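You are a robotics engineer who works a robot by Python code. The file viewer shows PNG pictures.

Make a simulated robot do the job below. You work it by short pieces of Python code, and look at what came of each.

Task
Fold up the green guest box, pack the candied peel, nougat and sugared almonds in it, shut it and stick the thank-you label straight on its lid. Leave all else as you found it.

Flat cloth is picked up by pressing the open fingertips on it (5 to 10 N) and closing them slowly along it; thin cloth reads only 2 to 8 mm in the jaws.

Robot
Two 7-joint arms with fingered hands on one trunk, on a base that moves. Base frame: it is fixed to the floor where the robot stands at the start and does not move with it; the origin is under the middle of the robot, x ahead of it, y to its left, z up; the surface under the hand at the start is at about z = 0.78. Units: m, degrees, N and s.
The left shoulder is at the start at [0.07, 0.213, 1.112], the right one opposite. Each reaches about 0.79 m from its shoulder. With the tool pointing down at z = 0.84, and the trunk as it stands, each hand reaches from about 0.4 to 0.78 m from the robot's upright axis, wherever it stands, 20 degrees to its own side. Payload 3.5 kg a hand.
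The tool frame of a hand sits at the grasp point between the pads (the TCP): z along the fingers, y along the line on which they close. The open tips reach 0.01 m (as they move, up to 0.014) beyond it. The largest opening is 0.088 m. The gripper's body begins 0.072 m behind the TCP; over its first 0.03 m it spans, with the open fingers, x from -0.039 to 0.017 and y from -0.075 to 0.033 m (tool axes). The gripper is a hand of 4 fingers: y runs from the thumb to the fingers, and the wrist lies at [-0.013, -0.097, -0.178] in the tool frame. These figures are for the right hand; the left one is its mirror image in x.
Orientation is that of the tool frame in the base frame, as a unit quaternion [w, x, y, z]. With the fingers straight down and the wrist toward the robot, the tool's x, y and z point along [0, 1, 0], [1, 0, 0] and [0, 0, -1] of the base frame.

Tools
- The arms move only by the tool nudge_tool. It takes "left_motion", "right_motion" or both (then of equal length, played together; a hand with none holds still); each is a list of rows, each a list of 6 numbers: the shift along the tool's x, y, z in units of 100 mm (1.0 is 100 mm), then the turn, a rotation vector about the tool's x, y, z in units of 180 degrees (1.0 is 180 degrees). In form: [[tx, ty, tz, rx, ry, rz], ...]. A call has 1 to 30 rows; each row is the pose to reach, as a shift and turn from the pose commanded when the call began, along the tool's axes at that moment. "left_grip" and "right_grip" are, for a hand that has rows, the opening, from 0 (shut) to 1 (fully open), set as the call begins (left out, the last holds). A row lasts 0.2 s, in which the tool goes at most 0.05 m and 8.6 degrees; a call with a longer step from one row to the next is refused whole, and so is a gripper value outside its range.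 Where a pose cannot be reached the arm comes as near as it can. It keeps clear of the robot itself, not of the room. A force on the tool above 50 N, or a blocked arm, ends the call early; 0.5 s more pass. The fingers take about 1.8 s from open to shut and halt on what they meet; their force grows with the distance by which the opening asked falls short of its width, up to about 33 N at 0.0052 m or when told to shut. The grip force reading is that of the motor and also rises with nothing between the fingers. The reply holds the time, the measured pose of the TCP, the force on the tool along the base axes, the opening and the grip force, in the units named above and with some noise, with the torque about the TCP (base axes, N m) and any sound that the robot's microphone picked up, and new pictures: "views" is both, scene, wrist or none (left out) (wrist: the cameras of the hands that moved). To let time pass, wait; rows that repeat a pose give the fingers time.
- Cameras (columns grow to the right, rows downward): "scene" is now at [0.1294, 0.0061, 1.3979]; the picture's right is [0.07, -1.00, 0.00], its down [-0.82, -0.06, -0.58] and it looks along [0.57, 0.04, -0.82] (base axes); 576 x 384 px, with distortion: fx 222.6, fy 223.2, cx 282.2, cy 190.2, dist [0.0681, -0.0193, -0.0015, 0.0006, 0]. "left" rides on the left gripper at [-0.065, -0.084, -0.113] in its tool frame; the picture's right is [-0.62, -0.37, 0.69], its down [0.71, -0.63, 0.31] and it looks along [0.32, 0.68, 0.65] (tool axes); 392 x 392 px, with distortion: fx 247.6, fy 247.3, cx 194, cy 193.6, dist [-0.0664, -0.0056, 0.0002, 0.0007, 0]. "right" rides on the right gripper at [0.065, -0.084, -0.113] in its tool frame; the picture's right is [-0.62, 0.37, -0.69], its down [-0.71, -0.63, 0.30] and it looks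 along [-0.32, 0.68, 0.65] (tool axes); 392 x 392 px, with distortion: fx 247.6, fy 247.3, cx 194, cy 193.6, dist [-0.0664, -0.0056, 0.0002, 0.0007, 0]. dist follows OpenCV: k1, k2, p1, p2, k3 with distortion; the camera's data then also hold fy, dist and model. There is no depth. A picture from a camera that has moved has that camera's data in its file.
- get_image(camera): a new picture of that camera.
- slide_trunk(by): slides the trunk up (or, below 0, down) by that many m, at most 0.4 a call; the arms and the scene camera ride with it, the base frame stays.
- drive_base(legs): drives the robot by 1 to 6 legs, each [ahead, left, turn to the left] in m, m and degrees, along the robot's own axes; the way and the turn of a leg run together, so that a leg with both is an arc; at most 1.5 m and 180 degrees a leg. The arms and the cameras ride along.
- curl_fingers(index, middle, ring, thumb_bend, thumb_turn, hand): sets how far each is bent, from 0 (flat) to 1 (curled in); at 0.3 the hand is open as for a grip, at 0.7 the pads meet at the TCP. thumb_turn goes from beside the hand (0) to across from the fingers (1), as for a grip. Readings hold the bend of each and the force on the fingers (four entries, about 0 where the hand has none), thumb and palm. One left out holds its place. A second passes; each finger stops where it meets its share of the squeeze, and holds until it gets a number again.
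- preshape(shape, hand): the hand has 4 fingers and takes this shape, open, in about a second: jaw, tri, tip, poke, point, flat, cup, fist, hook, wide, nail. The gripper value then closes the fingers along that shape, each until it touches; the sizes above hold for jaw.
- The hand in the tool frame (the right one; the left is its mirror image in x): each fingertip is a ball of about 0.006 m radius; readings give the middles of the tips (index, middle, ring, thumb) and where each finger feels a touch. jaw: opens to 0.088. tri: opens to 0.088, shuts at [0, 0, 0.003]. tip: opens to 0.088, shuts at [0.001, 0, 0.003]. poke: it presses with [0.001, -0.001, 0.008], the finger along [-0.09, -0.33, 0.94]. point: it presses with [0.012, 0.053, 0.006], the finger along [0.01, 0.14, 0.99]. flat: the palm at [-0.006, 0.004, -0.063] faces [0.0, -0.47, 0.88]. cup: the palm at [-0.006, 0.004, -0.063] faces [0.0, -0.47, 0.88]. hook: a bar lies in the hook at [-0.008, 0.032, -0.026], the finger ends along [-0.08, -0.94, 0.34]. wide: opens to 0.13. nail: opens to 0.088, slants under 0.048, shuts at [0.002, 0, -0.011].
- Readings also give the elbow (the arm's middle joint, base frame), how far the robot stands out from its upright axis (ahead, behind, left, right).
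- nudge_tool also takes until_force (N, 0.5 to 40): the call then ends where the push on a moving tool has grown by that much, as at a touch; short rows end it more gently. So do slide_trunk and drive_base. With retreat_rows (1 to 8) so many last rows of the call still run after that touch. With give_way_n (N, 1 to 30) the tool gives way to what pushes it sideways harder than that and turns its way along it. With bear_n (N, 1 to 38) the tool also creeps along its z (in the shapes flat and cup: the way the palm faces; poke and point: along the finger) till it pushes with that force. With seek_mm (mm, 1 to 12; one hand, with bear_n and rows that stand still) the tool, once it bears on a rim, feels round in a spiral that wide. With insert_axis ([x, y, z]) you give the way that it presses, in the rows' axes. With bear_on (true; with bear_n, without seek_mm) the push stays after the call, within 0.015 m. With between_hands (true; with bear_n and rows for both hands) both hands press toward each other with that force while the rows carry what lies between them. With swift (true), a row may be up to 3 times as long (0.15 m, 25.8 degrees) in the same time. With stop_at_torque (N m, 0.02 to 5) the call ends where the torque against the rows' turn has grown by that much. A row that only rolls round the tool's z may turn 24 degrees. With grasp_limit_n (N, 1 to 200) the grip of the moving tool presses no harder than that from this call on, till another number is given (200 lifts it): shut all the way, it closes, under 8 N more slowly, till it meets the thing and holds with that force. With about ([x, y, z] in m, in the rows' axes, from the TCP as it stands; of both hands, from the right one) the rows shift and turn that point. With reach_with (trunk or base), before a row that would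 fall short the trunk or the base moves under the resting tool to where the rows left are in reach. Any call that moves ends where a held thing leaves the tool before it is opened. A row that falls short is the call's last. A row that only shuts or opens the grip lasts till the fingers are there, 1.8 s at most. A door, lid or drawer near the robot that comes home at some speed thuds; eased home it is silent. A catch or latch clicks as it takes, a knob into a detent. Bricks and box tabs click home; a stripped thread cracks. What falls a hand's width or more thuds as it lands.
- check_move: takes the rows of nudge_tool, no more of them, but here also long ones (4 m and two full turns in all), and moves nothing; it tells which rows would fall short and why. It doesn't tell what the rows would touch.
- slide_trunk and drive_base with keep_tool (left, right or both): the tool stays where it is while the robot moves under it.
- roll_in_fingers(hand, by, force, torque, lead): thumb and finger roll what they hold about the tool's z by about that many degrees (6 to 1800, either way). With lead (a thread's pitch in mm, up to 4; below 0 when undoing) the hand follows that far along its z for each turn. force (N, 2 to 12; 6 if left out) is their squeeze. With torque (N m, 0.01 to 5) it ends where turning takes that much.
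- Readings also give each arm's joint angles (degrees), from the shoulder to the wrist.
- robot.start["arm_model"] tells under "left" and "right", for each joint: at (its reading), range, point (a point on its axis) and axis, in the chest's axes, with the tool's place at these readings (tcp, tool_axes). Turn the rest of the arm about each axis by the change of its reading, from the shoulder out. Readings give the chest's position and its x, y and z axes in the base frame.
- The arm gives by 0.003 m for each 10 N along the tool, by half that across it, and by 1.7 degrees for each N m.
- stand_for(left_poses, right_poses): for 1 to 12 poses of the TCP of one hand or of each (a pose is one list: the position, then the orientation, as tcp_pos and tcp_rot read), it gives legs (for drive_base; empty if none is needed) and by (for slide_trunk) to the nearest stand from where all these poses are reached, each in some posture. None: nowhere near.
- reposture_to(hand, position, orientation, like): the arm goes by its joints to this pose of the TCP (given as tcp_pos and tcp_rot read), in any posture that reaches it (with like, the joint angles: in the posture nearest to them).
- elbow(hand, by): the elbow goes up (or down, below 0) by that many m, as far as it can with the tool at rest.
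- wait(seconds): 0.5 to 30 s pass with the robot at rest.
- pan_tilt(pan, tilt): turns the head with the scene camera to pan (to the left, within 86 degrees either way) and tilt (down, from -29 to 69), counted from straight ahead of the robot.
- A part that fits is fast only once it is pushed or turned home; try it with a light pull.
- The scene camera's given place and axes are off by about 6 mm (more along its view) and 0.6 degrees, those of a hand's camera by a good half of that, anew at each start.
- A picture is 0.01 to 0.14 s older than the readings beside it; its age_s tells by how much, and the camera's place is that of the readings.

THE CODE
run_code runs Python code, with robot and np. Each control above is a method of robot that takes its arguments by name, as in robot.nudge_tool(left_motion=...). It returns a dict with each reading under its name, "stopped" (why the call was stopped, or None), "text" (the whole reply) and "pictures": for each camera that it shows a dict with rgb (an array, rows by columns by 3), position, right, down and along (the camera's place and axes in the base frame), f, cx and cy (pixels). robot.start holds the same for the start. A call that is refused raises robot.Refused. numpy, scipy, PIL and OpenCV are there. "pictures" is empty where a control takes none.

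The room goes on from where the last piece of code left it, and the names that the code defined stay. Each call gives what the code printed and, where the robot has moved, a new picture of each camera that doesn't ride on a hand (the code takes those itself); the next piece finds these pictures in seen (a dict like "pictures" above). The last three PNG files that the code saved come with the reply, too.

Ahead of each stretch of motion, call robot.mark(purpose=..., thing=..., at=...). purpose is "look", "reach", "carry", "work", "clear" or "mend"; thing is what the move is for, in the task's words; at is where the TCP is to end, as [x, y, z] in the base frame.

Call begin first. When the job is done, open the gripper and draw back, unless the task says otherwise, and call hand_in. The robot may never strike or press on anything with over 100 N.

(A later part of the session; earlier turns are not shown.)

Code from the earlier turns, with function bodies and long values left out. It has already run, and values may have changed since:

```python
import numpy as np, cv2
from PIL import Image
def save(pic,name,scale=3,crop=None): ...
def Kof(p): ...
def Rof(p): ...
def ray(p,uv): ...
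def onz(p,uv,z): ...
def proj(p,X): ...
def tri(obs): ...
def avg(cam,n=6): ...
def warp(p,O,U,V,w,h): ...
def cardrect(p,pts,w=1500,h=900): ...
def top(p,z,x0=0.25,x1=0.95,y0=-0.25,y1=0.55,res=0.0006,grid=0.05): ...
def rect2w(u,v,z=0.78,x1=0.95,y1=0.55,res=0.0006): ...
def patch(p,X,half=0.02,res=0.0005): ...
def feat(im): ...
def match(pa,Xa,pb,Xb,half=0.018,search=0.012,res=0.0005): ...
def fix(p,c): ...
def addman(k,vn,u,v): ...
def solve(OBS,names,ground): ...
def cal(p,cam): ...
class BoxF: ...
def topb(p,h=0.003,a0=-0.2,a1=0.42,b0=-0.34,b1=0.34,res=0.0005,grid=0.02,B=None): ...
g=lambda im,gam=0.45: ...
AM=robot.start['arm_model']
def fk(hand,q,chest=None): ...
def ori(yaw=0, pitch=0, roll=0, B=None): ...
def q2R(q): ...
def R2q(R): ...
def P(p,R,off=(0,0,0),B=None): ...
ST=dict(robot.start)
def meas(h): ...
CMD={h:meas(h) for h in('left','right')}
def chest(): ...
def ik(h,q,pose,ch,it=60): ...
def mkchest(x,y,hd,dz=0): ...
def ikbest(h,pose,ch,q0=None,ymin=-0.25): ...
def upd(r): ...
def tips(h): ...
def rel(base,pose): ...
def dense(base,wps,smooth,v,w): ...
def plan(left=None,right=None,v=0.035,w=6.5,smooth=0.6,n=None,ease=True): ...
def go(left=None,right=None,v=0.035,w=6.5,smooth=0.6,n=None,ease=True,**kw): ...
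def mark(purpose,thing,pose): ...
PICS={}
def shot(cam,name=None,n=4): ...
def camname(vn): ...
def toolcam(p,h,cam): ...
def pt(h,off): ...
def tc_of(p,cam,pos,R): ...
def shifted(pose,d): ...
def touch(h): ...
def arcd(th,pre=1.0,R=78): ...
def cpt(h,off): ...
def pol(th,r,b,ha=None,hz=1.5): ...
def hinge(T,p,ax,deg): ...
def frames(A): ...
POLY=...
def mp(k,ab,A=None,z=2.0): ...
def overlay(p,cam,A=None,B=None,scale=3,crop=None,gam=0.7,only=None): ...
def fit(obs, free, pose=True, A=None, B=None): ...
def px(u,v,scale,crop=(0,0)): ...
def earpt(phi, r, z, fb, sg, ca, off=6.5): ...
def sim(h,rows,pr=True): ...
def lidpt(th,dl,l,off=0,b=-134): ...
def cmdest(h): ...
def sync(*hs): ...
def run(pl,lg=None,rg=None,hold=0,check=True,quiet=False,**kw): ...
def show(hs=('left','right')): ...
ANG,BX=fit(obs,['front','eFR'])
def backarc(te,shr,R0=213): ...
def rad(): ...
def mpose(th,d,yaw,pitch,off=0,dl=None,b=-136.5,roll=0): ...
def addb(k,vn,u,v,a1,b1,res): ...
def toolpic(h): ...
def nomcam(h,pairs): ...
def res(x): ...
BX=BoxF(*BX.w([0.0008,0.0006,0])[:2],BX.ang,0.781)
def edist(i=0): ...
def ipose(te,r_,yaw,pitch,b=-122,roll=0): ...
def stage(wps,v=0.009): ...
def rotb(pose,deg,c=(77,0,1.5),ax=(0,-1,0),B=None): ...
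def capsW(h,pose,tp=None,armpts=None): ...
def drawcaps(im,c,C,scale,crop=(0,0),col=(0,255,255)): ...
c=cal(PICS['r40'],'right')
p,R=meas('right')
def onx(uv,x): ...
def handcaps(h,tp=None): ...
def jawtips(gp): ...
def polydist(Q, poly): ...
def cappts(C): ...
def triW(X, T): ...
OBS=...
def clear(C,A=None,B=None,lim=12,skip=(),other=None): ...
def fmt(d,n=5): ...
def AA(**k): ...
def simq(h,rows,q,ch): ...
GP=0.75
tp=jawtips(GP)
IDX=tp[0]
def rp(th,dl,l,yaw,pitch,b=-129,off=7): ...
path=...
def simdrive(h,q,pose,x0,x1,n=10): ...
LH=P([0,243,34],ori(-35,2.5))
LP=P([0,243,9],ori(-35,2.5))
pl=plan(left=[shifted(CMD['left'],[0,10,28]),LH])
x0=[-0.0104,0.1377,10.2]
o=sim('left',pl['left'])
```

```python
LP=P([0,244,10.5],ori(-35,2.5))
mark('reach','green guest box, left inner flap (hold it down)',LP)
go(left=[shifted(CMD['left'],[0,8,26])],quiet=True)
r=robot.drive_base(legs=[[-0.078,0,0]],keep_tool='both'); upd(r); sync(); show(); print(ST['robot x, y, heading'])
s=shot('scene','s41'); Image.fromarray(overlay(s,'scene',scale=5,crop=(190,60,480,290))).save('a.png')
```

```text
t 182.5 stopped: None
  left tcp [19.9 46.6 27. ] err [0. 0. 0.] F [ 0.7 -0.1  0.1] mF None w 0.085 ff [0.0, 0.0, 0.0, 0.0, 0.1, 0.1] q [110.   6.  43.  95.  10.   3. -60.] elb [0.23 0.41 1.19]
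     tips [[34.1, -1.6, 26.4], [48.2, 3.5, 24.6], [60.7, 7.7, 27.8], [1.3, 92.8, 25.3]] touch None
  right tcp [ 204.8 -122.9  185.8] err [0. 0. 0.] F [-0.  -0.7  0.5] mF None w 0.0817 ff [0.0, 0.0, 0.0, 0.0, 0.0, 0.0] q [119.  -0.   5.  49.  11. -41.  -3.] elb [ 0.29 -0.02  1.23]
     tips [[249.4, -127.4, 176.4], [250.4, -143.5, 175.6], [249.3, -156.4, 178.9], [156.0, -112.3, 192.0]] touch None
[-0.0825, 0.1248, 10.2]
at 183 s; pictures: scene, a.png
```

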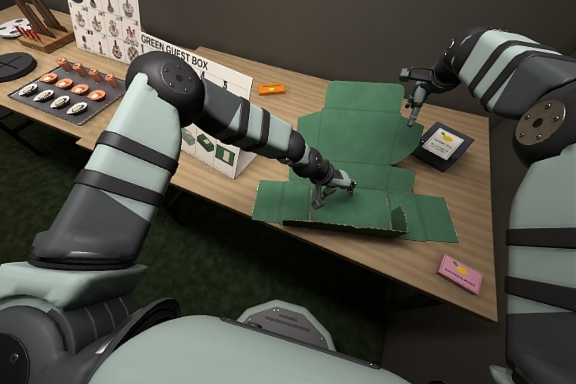

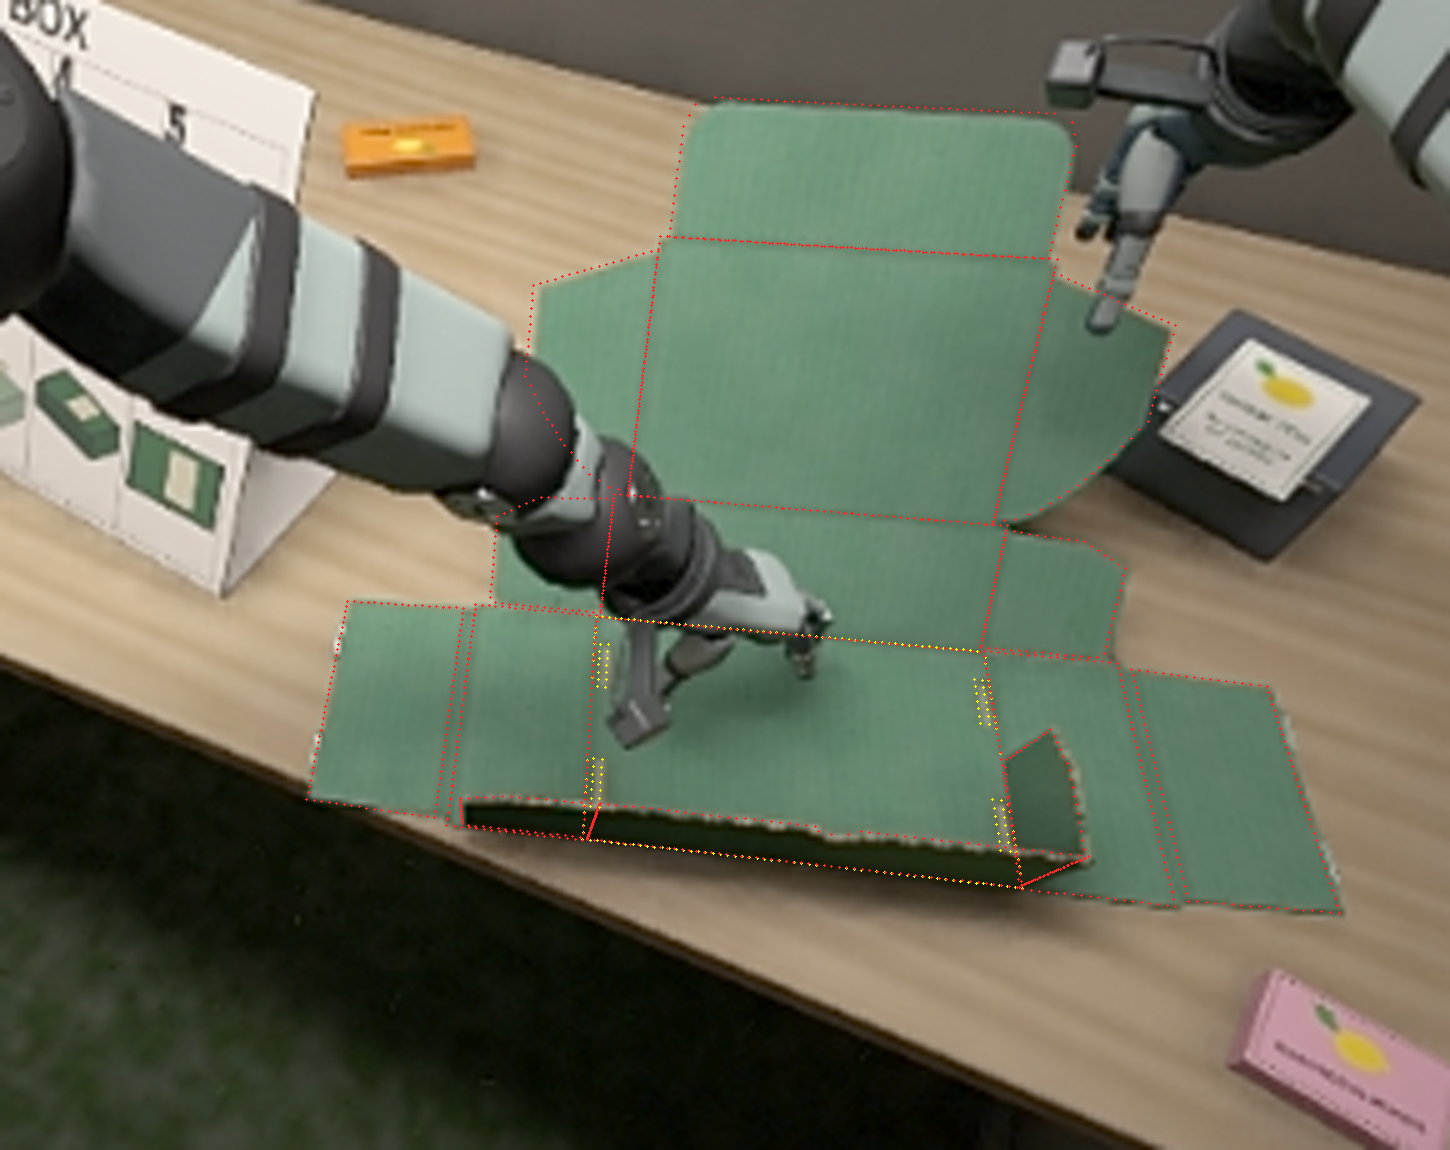

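```python
LP=P([0,244,13],ori(-35,2.5))
p0=rp(48,3,135,0,-12,off=17); p1=rp(48,3,120,4,-14,off=17)
pl=plan(left=[P([8,170,32],ori(-48,2.5)),P([0,244,26],ori(-35,2.5)),LP],right=[p0,p1])
sim('left',pl['left']); sim('right',pl['right'])
for x in pl['left'][::2]: print(fmt(clear(capsW('left',x,jawtips(1)),skip=('table',)),3),end=' | ')
for x in pl['right'][::2]: print(fmt(clear(capsW('right',x,tp)),2),end=' | ')
print()
run(pl,rg=GP)
r=run({'left':[CMD['left']]*8},bear_n=24,bear_on=True)
```

```text
left sim: maxerr 0.0000 minmargin 20 elbow y range 0.421 0.543 end q [116.  35.  30. 124.  12.  32. -52.]
right sim: maxerr 0.0002 minmargin 23 elbow y range -0.046 -0.024 end q [115.   4.   4.  45.  -0. -47. -15.]
 |  |  | s2L/th3:12 | tuck/idx1:11 | tuck/idx1:12 | wingR/idx3:9 wingR/mid3:11 | wingR/idx2:4 wingR/idx3:6 | 
t 188.1 stopped: None
  left tcp [1.000e-01 2.435e+02 1.550e+01] err [ 0.1 -0.5  2.5] F [-0.7 -0.4  0.2] mF None w 0.085 ff [0.1, 0.0, 0.0, 0.0, 0.0, 0.1] q [117.  34.  29. 125.  12.  32. -50.] elb [0.15 0.54 1.2 ]
     tips [[38.3, 210.9, 15.8], [47.3, 222.8, 13.8], [55.5, 233.2, 17.0], [-40.7, 272.0, 13.0]] touch None
  right tcp [ 179.6 -133.1  156.8] err [-3.3  3.5  0.8] F [ 0.4  0.7 -0.6] mF None w 0.0666 ff [0.1, 0.1, 0.1, 0.0, 0.0, 0.0] q [117.   4.   4.  48.   0. -46. -15.] elb [ 0.29 -0.05  1.22]
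     tips [[215.8, -125.3, 144.9], [217.2, -140.4, 144.3], [218.4, -153.1, 146.1], [141.5, -136.0, 163.2]] touch None
t 190.2 stopped: None
  left tcp [  1.5 242.2   9.4] err [-0.8  0.7  7.8] F [-4.3  3.7 26. ] mF [-1.75  1.5  18.78] w 0.0864 ff [0.0, 10.4, 0.1, 0.1, 15.4, 0.1] q [116.  34.  29. 123.  10.  32. -51.] elb [0.15 0.54 1.2 ]
     tips [[39.8, 209.6, 10.1], [48.8, 221.5, 8.2], [56.9, 231.9, 11.3], [-40.8, 271.3, 5.8]] touch [None, [49.7, 218.7, 2.0], None, [-42.5, 272.6, 1.9]]
at 190 s; pictures: scene
```

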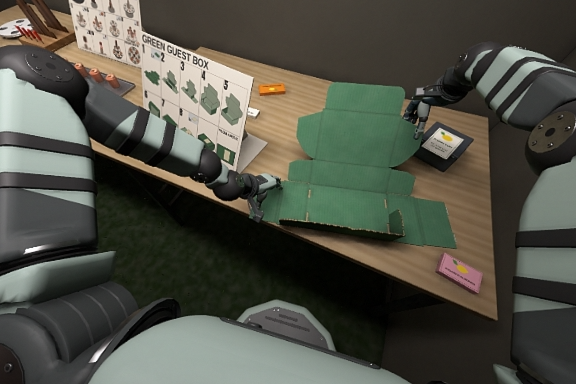

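```python
show(['right'])
mark('work','green guest box, back wall (fold it up past upright)',rp(129,20,88,30,0))
path=[(50,8,116,6,-13,12),(56,14,112,8,-12,10),(68,18,106,14,-8,8),(82,20,98,22,-3,7),(96,20,90,28,0,7)]
pl=plan(right=[rp(*p[:5],off=p[5]) for p in path],v=0.018)
sim('right',pl['right']); print(len(pl['right']))
run(pl); show(['left'])
s=shot('scene','s42',2); Image.fromarray(overlay(s,'scene',AA(back=96,lid=20),scale=5,crop=(190,60,480,290))).save('a.png')
l=shot('left','l42',2); r=shot('right','r42',2)
Image.fromarray(np.hstack([overlay(l,'left',AA(back=96,lid=20),scale=2),overlay(r,'right',AA(back=96,lid=20),scale=2)])).save('b.png')
```

```text
t 190.2 stopped: None
  right tcp [ 177.7 -134.6  159.5] err [-5.2  1.9  3.5] F [0.1 0.3 0.4] mF [-0.15 -0.2  -0.05] w 0.0666 ff [0.1, 0.1, 0.0, 0.0, 0.1, 0.0] q [116.   4.   4.  48.   0. -47. -15.] elb [ 0.29 -0.05  1.22]
     tips [[214.4, -127.4, 146.8], [215.3, -142.0, 147.1], [216.5, -154.6, 148.9], [139.5, -137.5, 165.7]] touch None
right sim: maxerr 0.0002 minmargin 20 elbow y range -0.154 -0.049 end q [150.  21.  -9. 109. -18. -15. -49.]
12
t 193.9 stopped: None
  right tcp [   2.4 -150.8  169.3] err [-1.8  0.6  1.1] F [ 0.5 -0.6  0.3] mF None w 0.0665 ff [1.0, 0.0, 0.0, 0.0, 0.1, 0.1] q [151.  21. -10. 111. -18. -14. -49.] elb [ 0.19 -0.15  1.33]
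     tips [[33.2, -128.8, 166.7], [41.4, -141.3, 166.2], [47.3, -152.6, 168.0], [-31.7, -169.2, 166.1]] touch [[30.1, -128.5, 164.2], None, None, None]
t 193.9 stopped: None
  left tcp [  1.8 241.9   9.4] err [-0.6  0.4  7.8] F [-4.7  5.2 23. ] mF None w 0.0862 ff [0.0, 9.3, 0.0, 0.0, 14.7, 0.1] q [116.  33.  29. 123.  11.  31. -51.] elb [0.15 0.53 1.2 ]
     tips [[39.8, 209.1, 9.7], [48.6, 219.5, 8.4], [57.1, 231.3, 11.0], [-39.8, 270.8, 6.8]] touch [None, [50.9, 217.6, 2.8], None, [-41.3, 271.5, 2.1]]
at 194 s; pictures: scene, a.png, b.png
```

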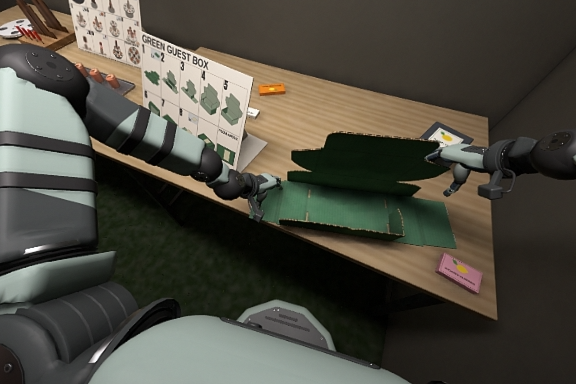

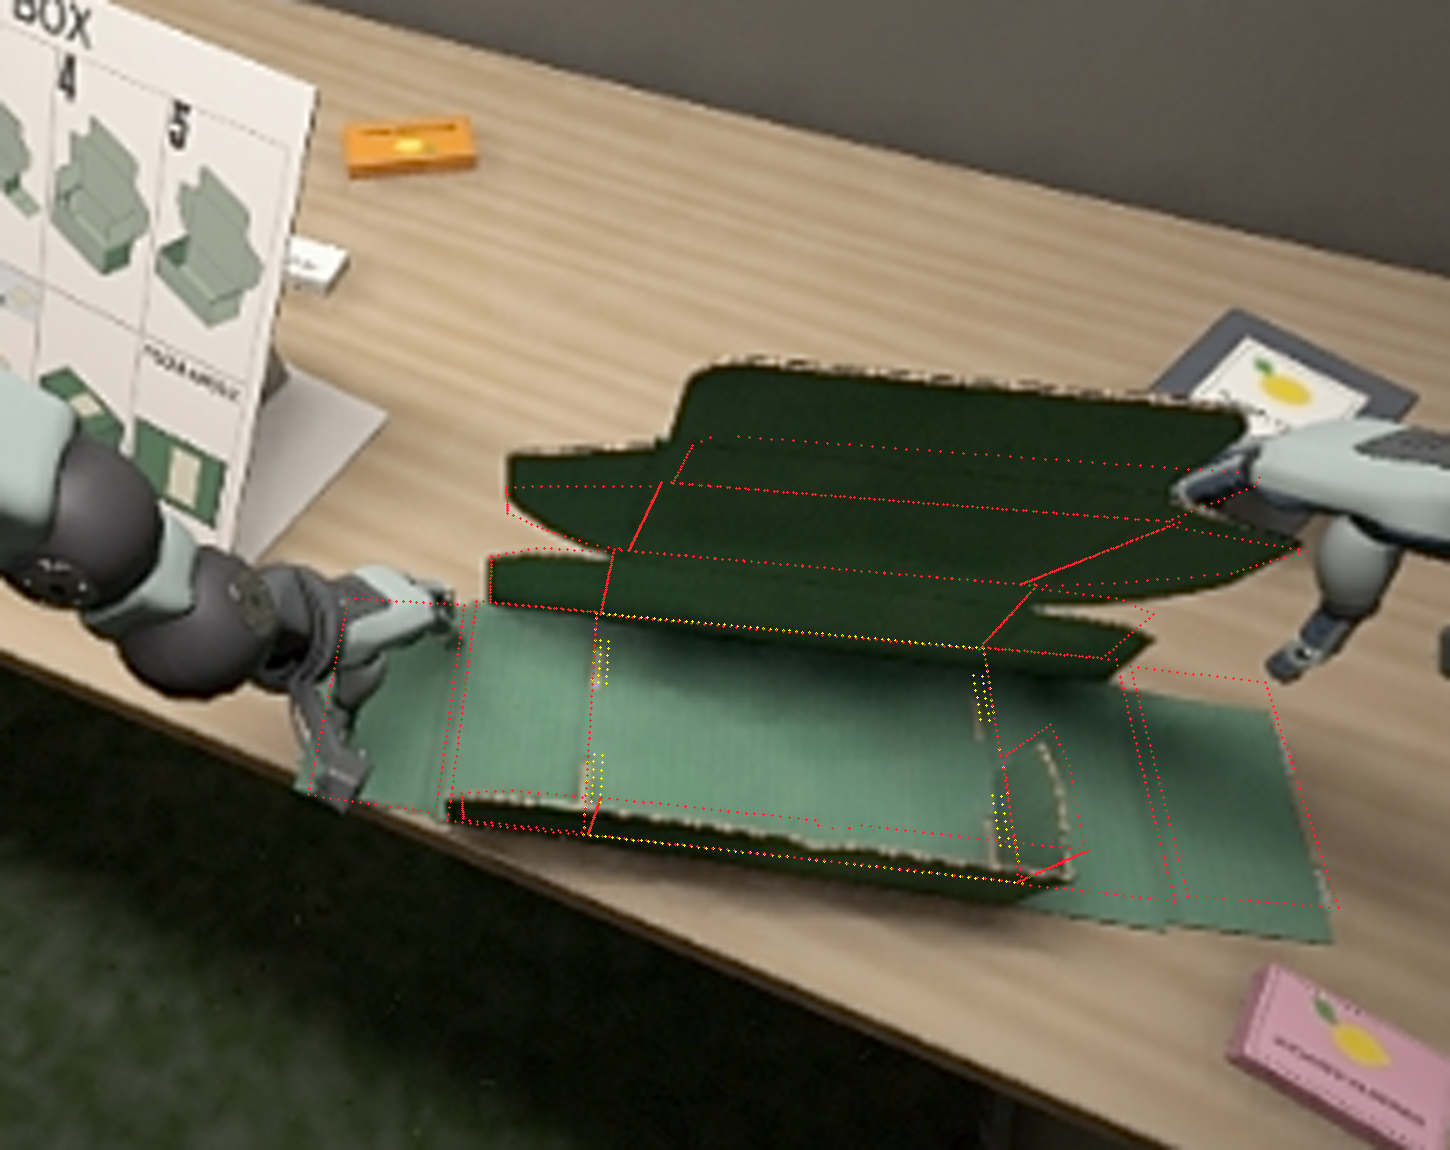

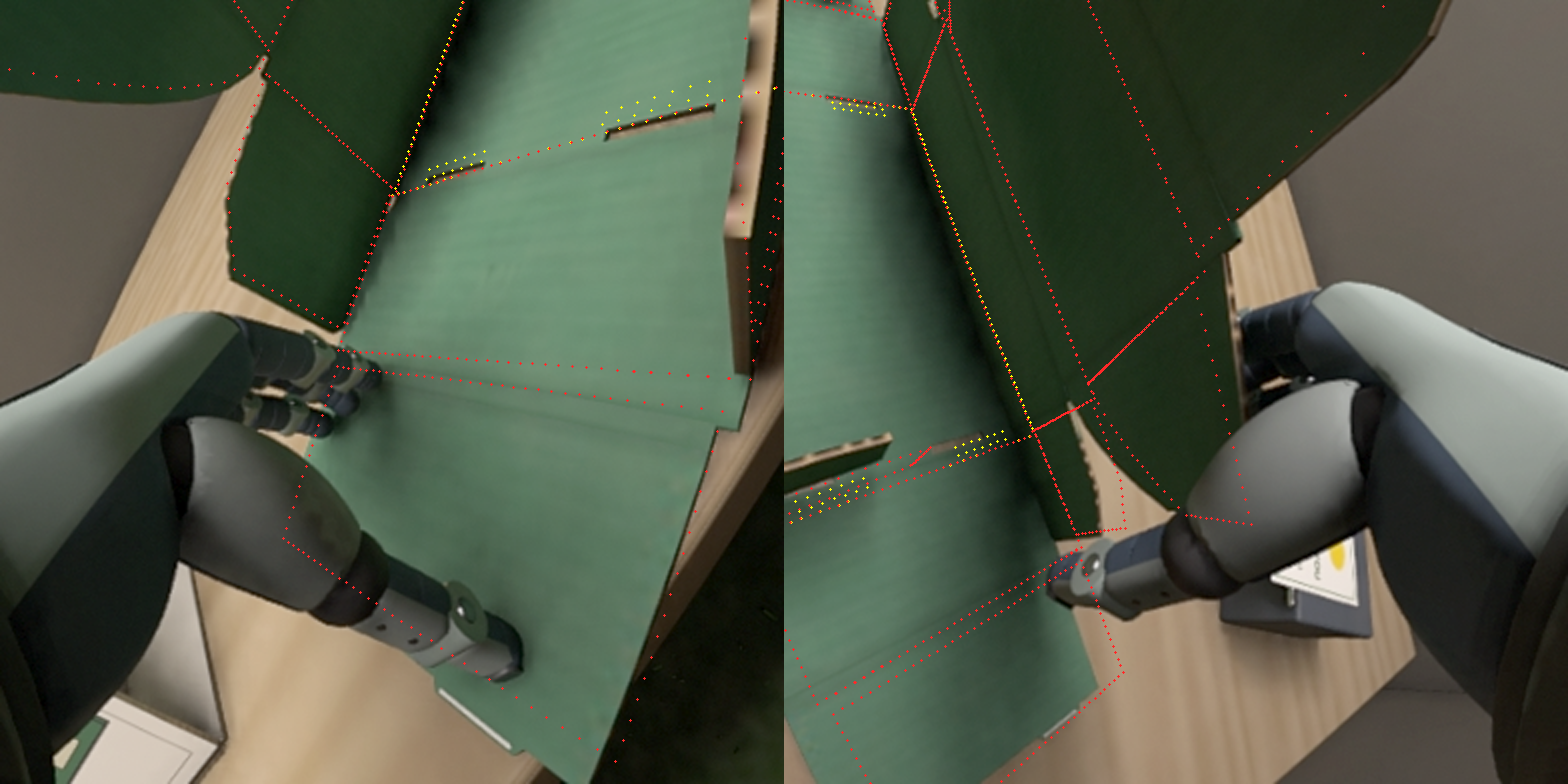

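```python
def S(u,v,crop=(190,60),sc=5): return ((u+.5)/sc-.5+crop[0],(v+.5)/sc-.5+crop[1])
def L2(u,v): return ((u+.5)/2-.5,(v+.5)/2-.5)
def R2(u,v): return ((u-784+.5)/2-.5,(v+.5)/2-.5)
s,l,r=PICS['s42'],PICS['l42'],PICS['r42']
obs=[(s,'scene','s2R',(-70.5,-281),S(1333,942)),(s,'scene','s2R',(70.5,-281),S(1272,712)),(s,'scene','s2L',(-70.5,281),S(297,790)),
(s,'scene','eBR',(136,-189),S(1153,637)),(s,'scene','eBL',(136,189),S(490,560)),(s,'scene','wingL',(274,179),S(508,456)),(s,'scene','wingR',(274,-179),S(1303,545)),
(s,'scene','eFL',(-136,189),S(448,805)),(s,'scene','lid',(305,109),S(668,440)),
(l,'left','sideL',(-77.5,198),L2(742,430)),(l,'left','eBL',(83,189),L2(335,330)),(l,'left','eBL',(136,189),L2(232,278)),(l,'left','back',(156,117.5),L2(262,72)),
(r,'right','s2R',(70.5,-281),R2(1097,690)),(r,'right','lid',(305,-109),R2(1240,238)),(r,'right','wingR',(158,-109),R2(1070,402))]
A2,B2=fit(obs,['back','lid','wingR'],A=AA(back=96,lid=15))
Image.fromarray(overlay(s,'scene',A2,B2,scale=5,crop=(190,60,480,290))).save('a.png')
Image.fromarray(np.hstack([overlay(l,'left',A2,B2,scale=2),overlay(r,'right',A2,B2,scale=2)])).save('b.png')
```

```text
fit {'back': np.float64(95.5), 'lid': np.float64(11.6), 'wingR': np.float64(1.2)} dpose [-9.8  5.8 -2.7] res [1.2 0.7 0.6 0.7 0.8 1.2 0.5 2.7 2.6 4.2 0.6 1.8 1.4 1.2 0.8 9.3]
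at 194 s; pictures: a.png, b.png
```

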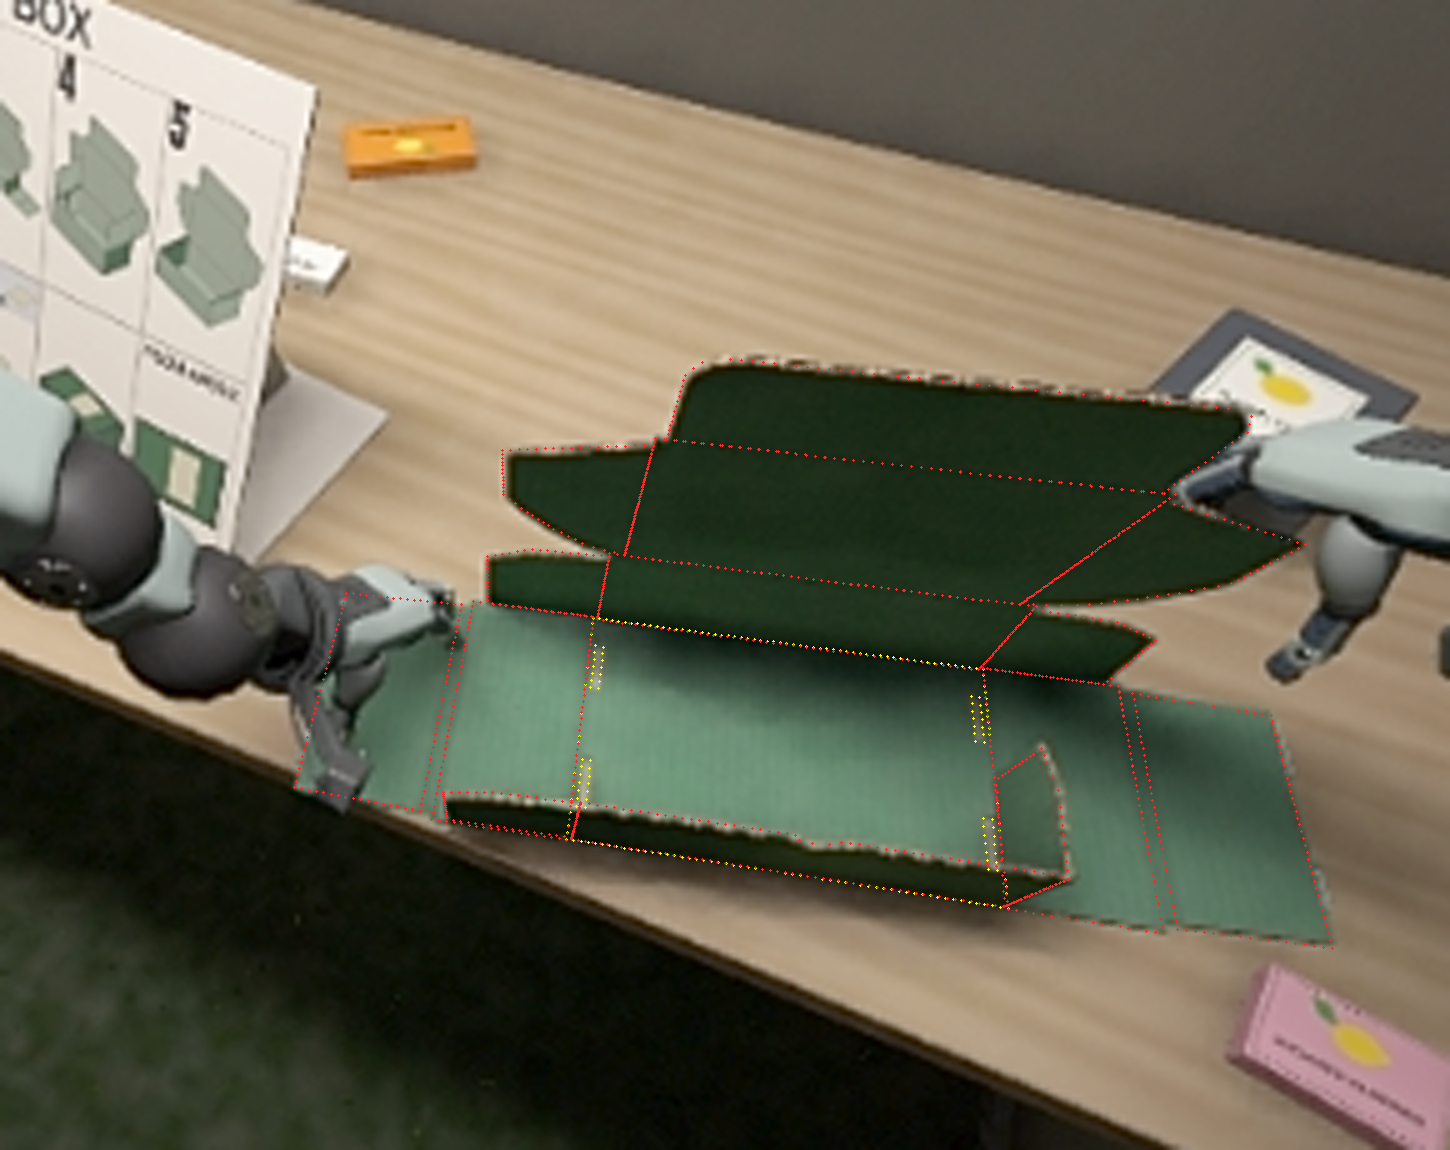

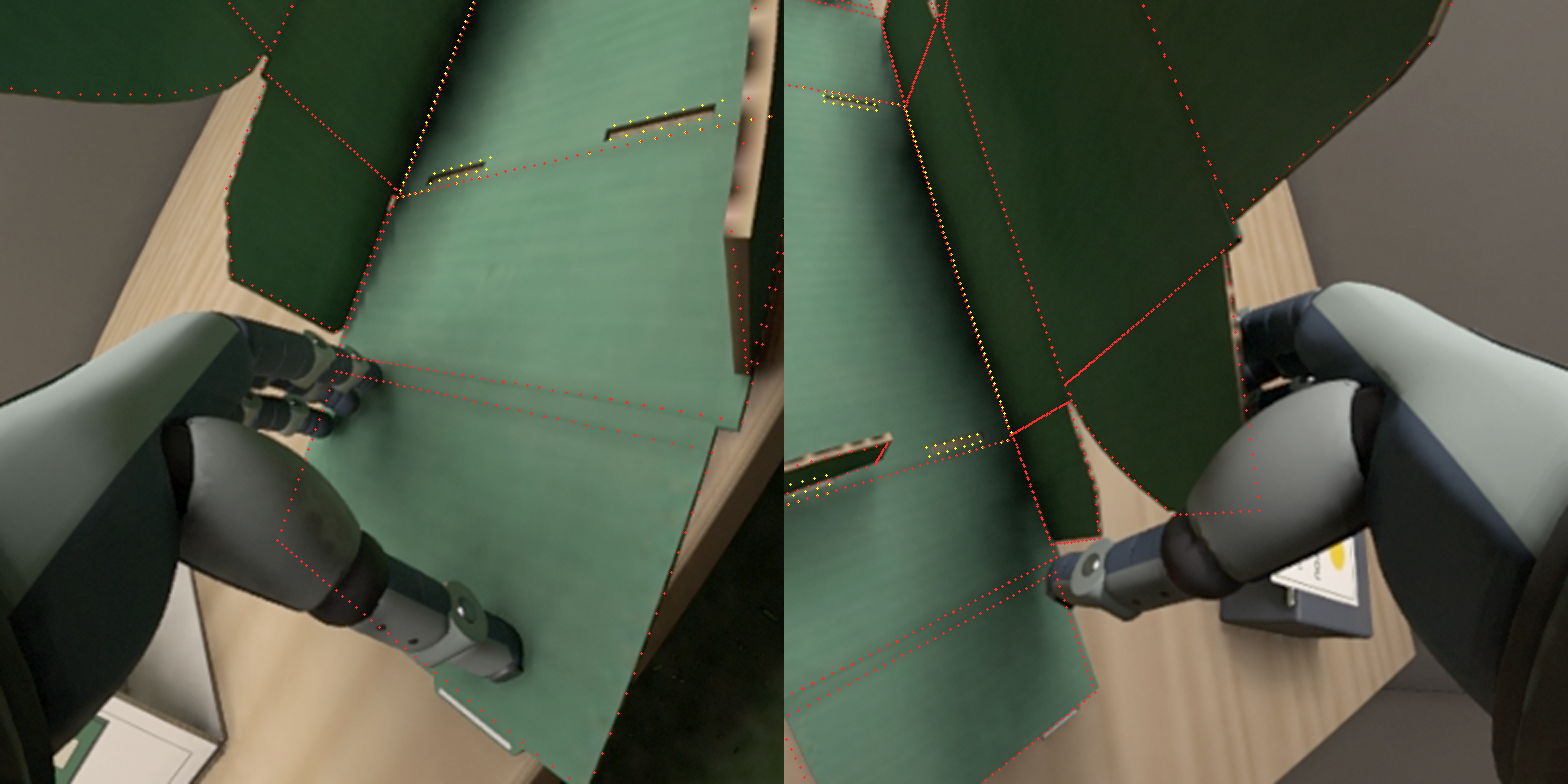

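```python
def setB(B):
    global BX
    BX=B
setB(B2); ANG.update(back=A2['back'],lid=A2['lid'])
print(pt('right',IDX), lidpt(95.5,11.6,90,7))
path=[(106,13,90,33,0,7),(117,14,90,33,0,7),(128,14,90,33,0,7)]
pl=plan(right=[rp(*p[:5],off=p[5],b=-131) for p in path],v=0.018)
o=sim('right',pl['right']); print(len(pl['right']),fmt(clear(capsW('right',pl['right'][-1],None,o[-1][2]),AA(back=128,lid=14),lim=25),8))
run(pl); show(['left'])
s=shot('scene','s43',2); A3=AA(back=128,lid=14); Image.fromarray(overlay(s,'scene',A3,scale=5,crop=(190,80,480,310))).save('a.png')
l=shot('left','l43',1); r=shot('right','r43',1)
Image.fromarray(np.hstack([overlay(l,'left',A3,scale=2),overlay(r,'right',A3,scale=2)])).save('b.png')
```

```text
[  50.  -132.   165.2] [np.float64(49.655107383583285), -134, np.float64(168.21595327948296)]
right sim: maxerr 0.0002 minmargin 15 elbow y range -0.182 -0.156 end q [155.  25. -19. 128. -21.  -4. -63.]
7 wingR/idx3:0 wingR/mid3:5 wingR/idx2:11 wingR/ring3:11 wingR/mid2:16 lid/idx3:17 lid/idx2:19 wingR/th2:22
t 195.8 stopped: None
  right tcp [ -70.9 -155.3  131.6] err [-3.3  0.7  2.8] F [ 1.7 -0.1  1.1] mF None w 0.0672 ff [1.4, 0.0, 0.0, 0.1, 0.1, 0.0] q [157.  25. -20. 130. -21.  -4. -64.] elb [ 0.17 -0.19  1.34]
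     tips [[-40.9, -130.1, 128.2], [-32.8, -142.5, 128.8], [-26.0, -153.2, 130.6], [-103.2, -176.6, 128.0]] touch [[-42.9, -129.1, 124.3], None, None, None]
t 195.8 stopped: None
  left tcp [  0.9 235.9   9.7] err [ 0.1 -0.2  8.1] F [-1.9  2.7 23.9] mF None w 0.0813 ff [0.1, 6.6, 0.0, 0.0, 17.2, 0.1] q [116.  33.  29. 123.  11.  31. -51.] elb [0.15 0.53 1.2 ]
     tips [[40.6, 205.0, 10.1], [47.8, 216.6, 8.5], [56.7, 228.1, 11.3], [-42.1, 262.6, 7.1]] touch [None, [49.1, 214.2, 2.8], None, [-46.9, 262.9, 2.1]]
at 197 s; pictures: scene, a.png, b.png
```

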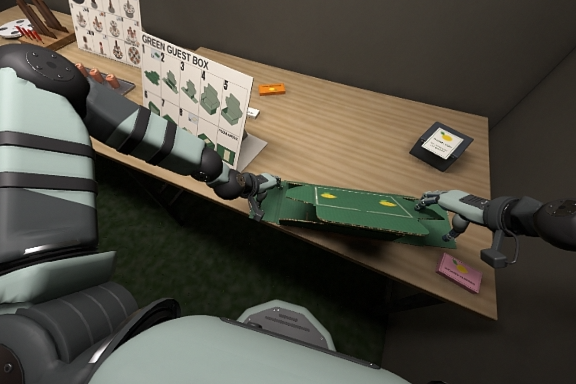

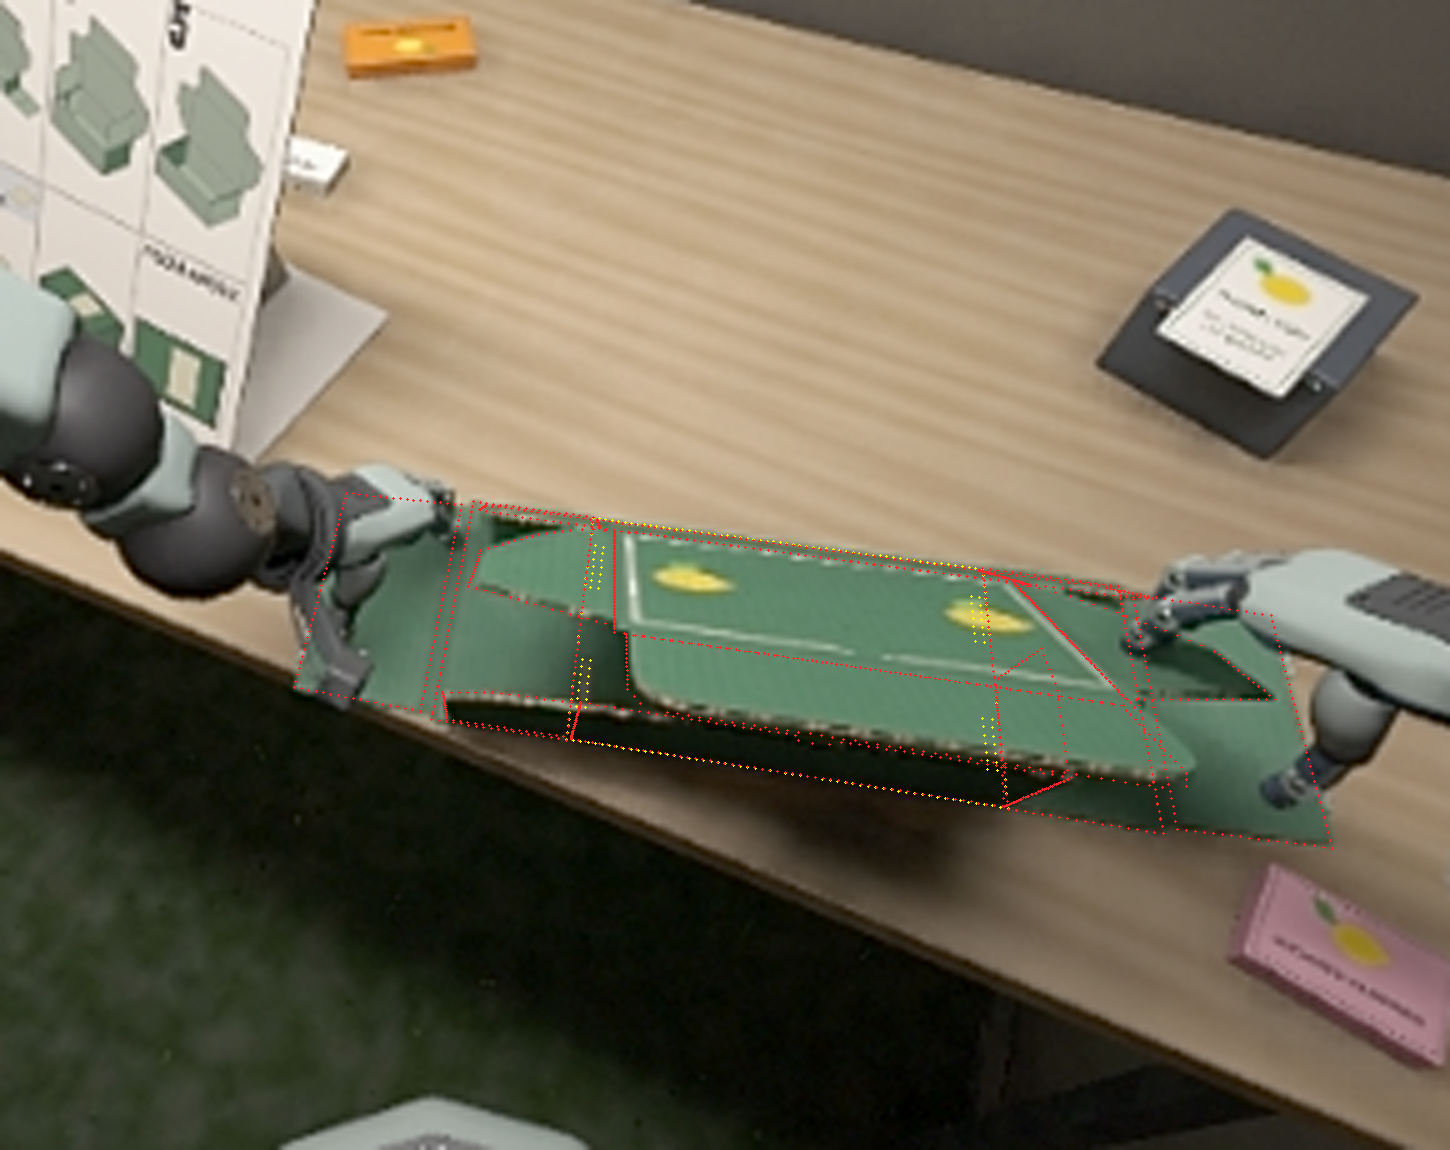

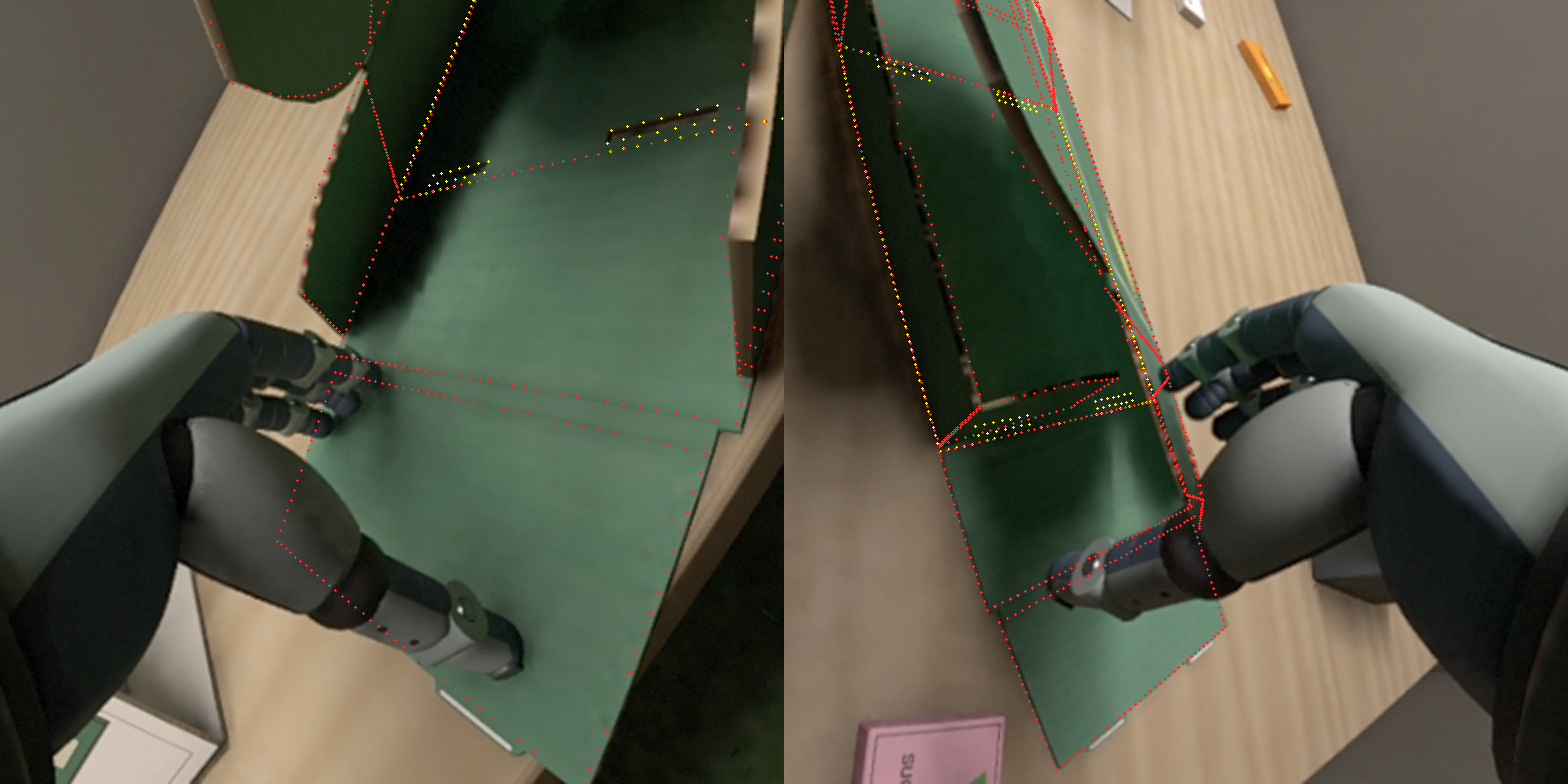

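```python
path=[(116,13,90,33,0,7,-131),(104,9,90,33,0,7,-133),(94,5,90,33,0,8,-140),(88,4,84,33,0,12,-172),(88,4,76,33,0,10,-200)]
w1=[rp(*p[:5],off=p[5],b=p[6]) for p in path]
RH=P([0,-50,14],ori(32,2.5))
w2=[P([25,-215,150],ori(33,0)),P([0,-150,125],ori(32,1)),P([0,-62,100],ori(32,2)),P([0,-50,60],ori(32,2.5)),RH]
pl1=plan(right=w1,v=0.022); o=sim('right',pl1['right'])
c0=CMD['right']; CMD['right']=w1[-1]; pl2=plan(right=w2,v=0.035); CMD['right']=c0
o=sim('right',pl1['right']+pl2['right'])
for x,oo in list(zip(pl1['right']+pl2['right'],o))[5:]: print((BX.b(x[0])*1000).round(),fmt(clear(capsW('right',x,jawtips(0.9),oo[2]),AA(back=90,lid=4),lim=15,skip=('table',)),3))
```

```text
right sim: maxerr 0.0003 minmargin 15 elbow y range -0.181 -0.159 end q [141.  28. -11.  91. -22. -26. -53.]
right sim: maxerr 0.0003 minmargin 15 elbow y range -0.183 -0.101 end q [123.  15.   3. 115. -19.  18. -52.]
[  32. -166.  173.] wingR/mid1:-8 wingR/idx1:-6 wingR/idx2:-6
[  46. -179.  172.] wingR/idx1:-4 wingR/idx2:1 wingR/idx3:2
[  56. -196.  169.] wingR/idx1:5 wingR/idx2:11 wingR/idx3:12
[  58. -214.  164.] wingR/idx1:9 wingR/idx2:13
[  58. -225.  161.] wingR/idx1:14
[  42. -220.  156.] wingR/idx1:2 wingR/idx2:4 wingR/idx3:6
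[  21. -203.  145.] wingR/mid2:2 wingR/mid1:2 wingR/mid3:3
[  10. -175.  135.] wingR/ring1:0 wingR/ring2:2 wingR/ring3:3
[   2. -147.  125.] wingR/ring1:9 wingR/ring2:11 wingR/ring3:12
[   0. -117.  116.] wingR/ring1:12 lid/ring1:13 wingR/ring2:13
[ -0. -86. 107.] lid/ring1:13 lid/ring2:14
[ -0. -62.  91.] lid/ring1:14 lid/ring2:15
[ -0. -52.  63.] 
[ -0. -50.  31.] 
[ -0. -50.  14.] base/th3:2 base/mid3:4 base/idx3:5
at 197 s; pictures: none, as the robot has not moved
```

```python
path=[(116,13,92,33,0,7,-131),(104,9,96,33,-3,7,-133),(93,5,100,33,-6,8,-138),(88,4,102,33,-6,14,-170),(88,4,92,33,-4,12,-205)]
w1=[rp(*p[:5],off=p[5],b=p[6]) for p in path]
RH=P([-4,-50,13],ori(32,2.5))
w2=[P([10,-232,160],ori(33,0)),P([-14,-175,135],ori(32,1)),P([-10,-66,108],ori(32,2)),P([-4,-50,60],ori(32,2.5)),RH]
pl1=plan(right=w1,v=0.022)
c0=CMD['right']; CMD['right']=w1[-1]; pl2=plan(right=w2,v=0.038); CMD['right']=c0
o=sim('right',pl1['right']+pl2['right']); n1=len(pl1['right']); worst=99
for i,(x,oo) in list(enumerate(zip(pl1['right']+pl2['right'],o)))[6:]:
    d=clear(capsW('right',x,jawtips(0.75 if i<n1 else 1),oo[2]),AA(back=90,lid=4),lim=15,skip=('table','base')); print(i,(BX.b(x[0])*1000).round(),fmt(d,3))
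    if i>=n1 and d: worst=min(worst,min(d.values()))
if worst>3:
    mark('clear','lid wing (ease it back and let go)',w1[-1]); run(pl1)
    mark('reach','green guest box, base (hold it down)',RH); run(pl2,rg=1.0)
    run({'right':[CMD['right']]*7},bear_n=16,bear_on=True)
    s=shot('scene','s44',3); A3=AA(back=88,lid=4); Image.fromarray(overlay(s,'scene',A3,scale=5,crop=(190,60,480,290))).save('a.png')
    l=shot('left','l44',1); r=shot('right','r44',1)
    Image.fromarray(np.hstack([overlay(l,'left',A3,scale=2),overlay(r,'right',A3,scale=2)])).save('b.png')
```

```text
right sim: maxerr 0.0003 minmargin 14 elbow y range -0.192 -0.102 end q [123.  15.   3. 116. -20.  19. -52.]
6 [  41. -169.  189.] wingR/idx3:-6 wingR/idx1:-5 wingR/idx2:-5
7 [  53. -184.  190.] wingR/idx3:5 wingR/idx2:7 wingR/idx1:8
8 [  60. -201.  189.] wingR/idx3:11 wingR/idx2:14
9 [  60. -219.  183.] 
10 [  60. -230.  180.] 
11 [  41. -231.  172.] wingR/idx1:12 wingR/idx2:14
12 [  12. -225.  159.] 
13 [  -4. -198.  145.] 
14 [ -13. -166.  133.] 
15 [ -12. -131.  124.] 
16 [-11. -96. 115.] 
17 [ -9. -67. 100.] 
18 [ -5. -54.  69.] 
19 [ -4. -50.  33.] 
20 [ -4. -50.  13.] 
t 199.8 stopped: None
  right tcp [  54.8 -230.9  182.3] err [-4.7 -1.1  2.7] F [ 0.1 -0.4 -0.5] mF None w 0.0668 ff [0.1, 0.0, 0.0, 0.0, 0.1, 0.0] q [144.  25. -12.  90. -20. -32. -51.] elb [ 0.22 -0.17  1.31]
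     tips [[84.8, -205.5, 176.9], [92.6, -218.3, 176.5], [99.5, -229.0, 178.3], [22.3, -252.2, 181.8]] touch None
t 202.4 stopped: None
  right tcp [ -5.5 -47.   14.5] err [-1.5  3.   1.5] F [ 0.7  0.1 -0.2] mF None w 0.0829 ff [0.0, 0.1, 0.0, 0.0, 0.0, 0.0] q [124.  14.   3. 117. -20.  20. -52.] elb [ 0.28 -0.1   1.25]
     tips [[33.5, -17.2, 14.8], [42.9, -29.3, 14.0], [49.6, -40.5, 15.1], [-47.5, -74.0, 11.2]] touch None
t 204.3 stopped: None
  right tcp [ -5.5 -46.3   8.3] err [-0.4 -0.5  4.7] F [-2.2 -2.7 15.7] mF [-0.66 -0.77 13.46] w 0.0825 ff [0.0, 5.5, 0.1, 0.0, 10.6, 0.0] q [122.  14.   3. 116. -20.  21. -52.] elb [ 0.28 -0.1   1.24]
     tips [[33.7, -16.8, 8.8], [41.7, -27.9, 7.7], [49.7, -40.1, 9.0], [-49.8, -73.7, 5.6]] touch [None, [44.9, -25.7, 0.6], None, [-53.3, -75.1, 1.0]]
at 204 s; pictures: scene, a.png, b.png
```

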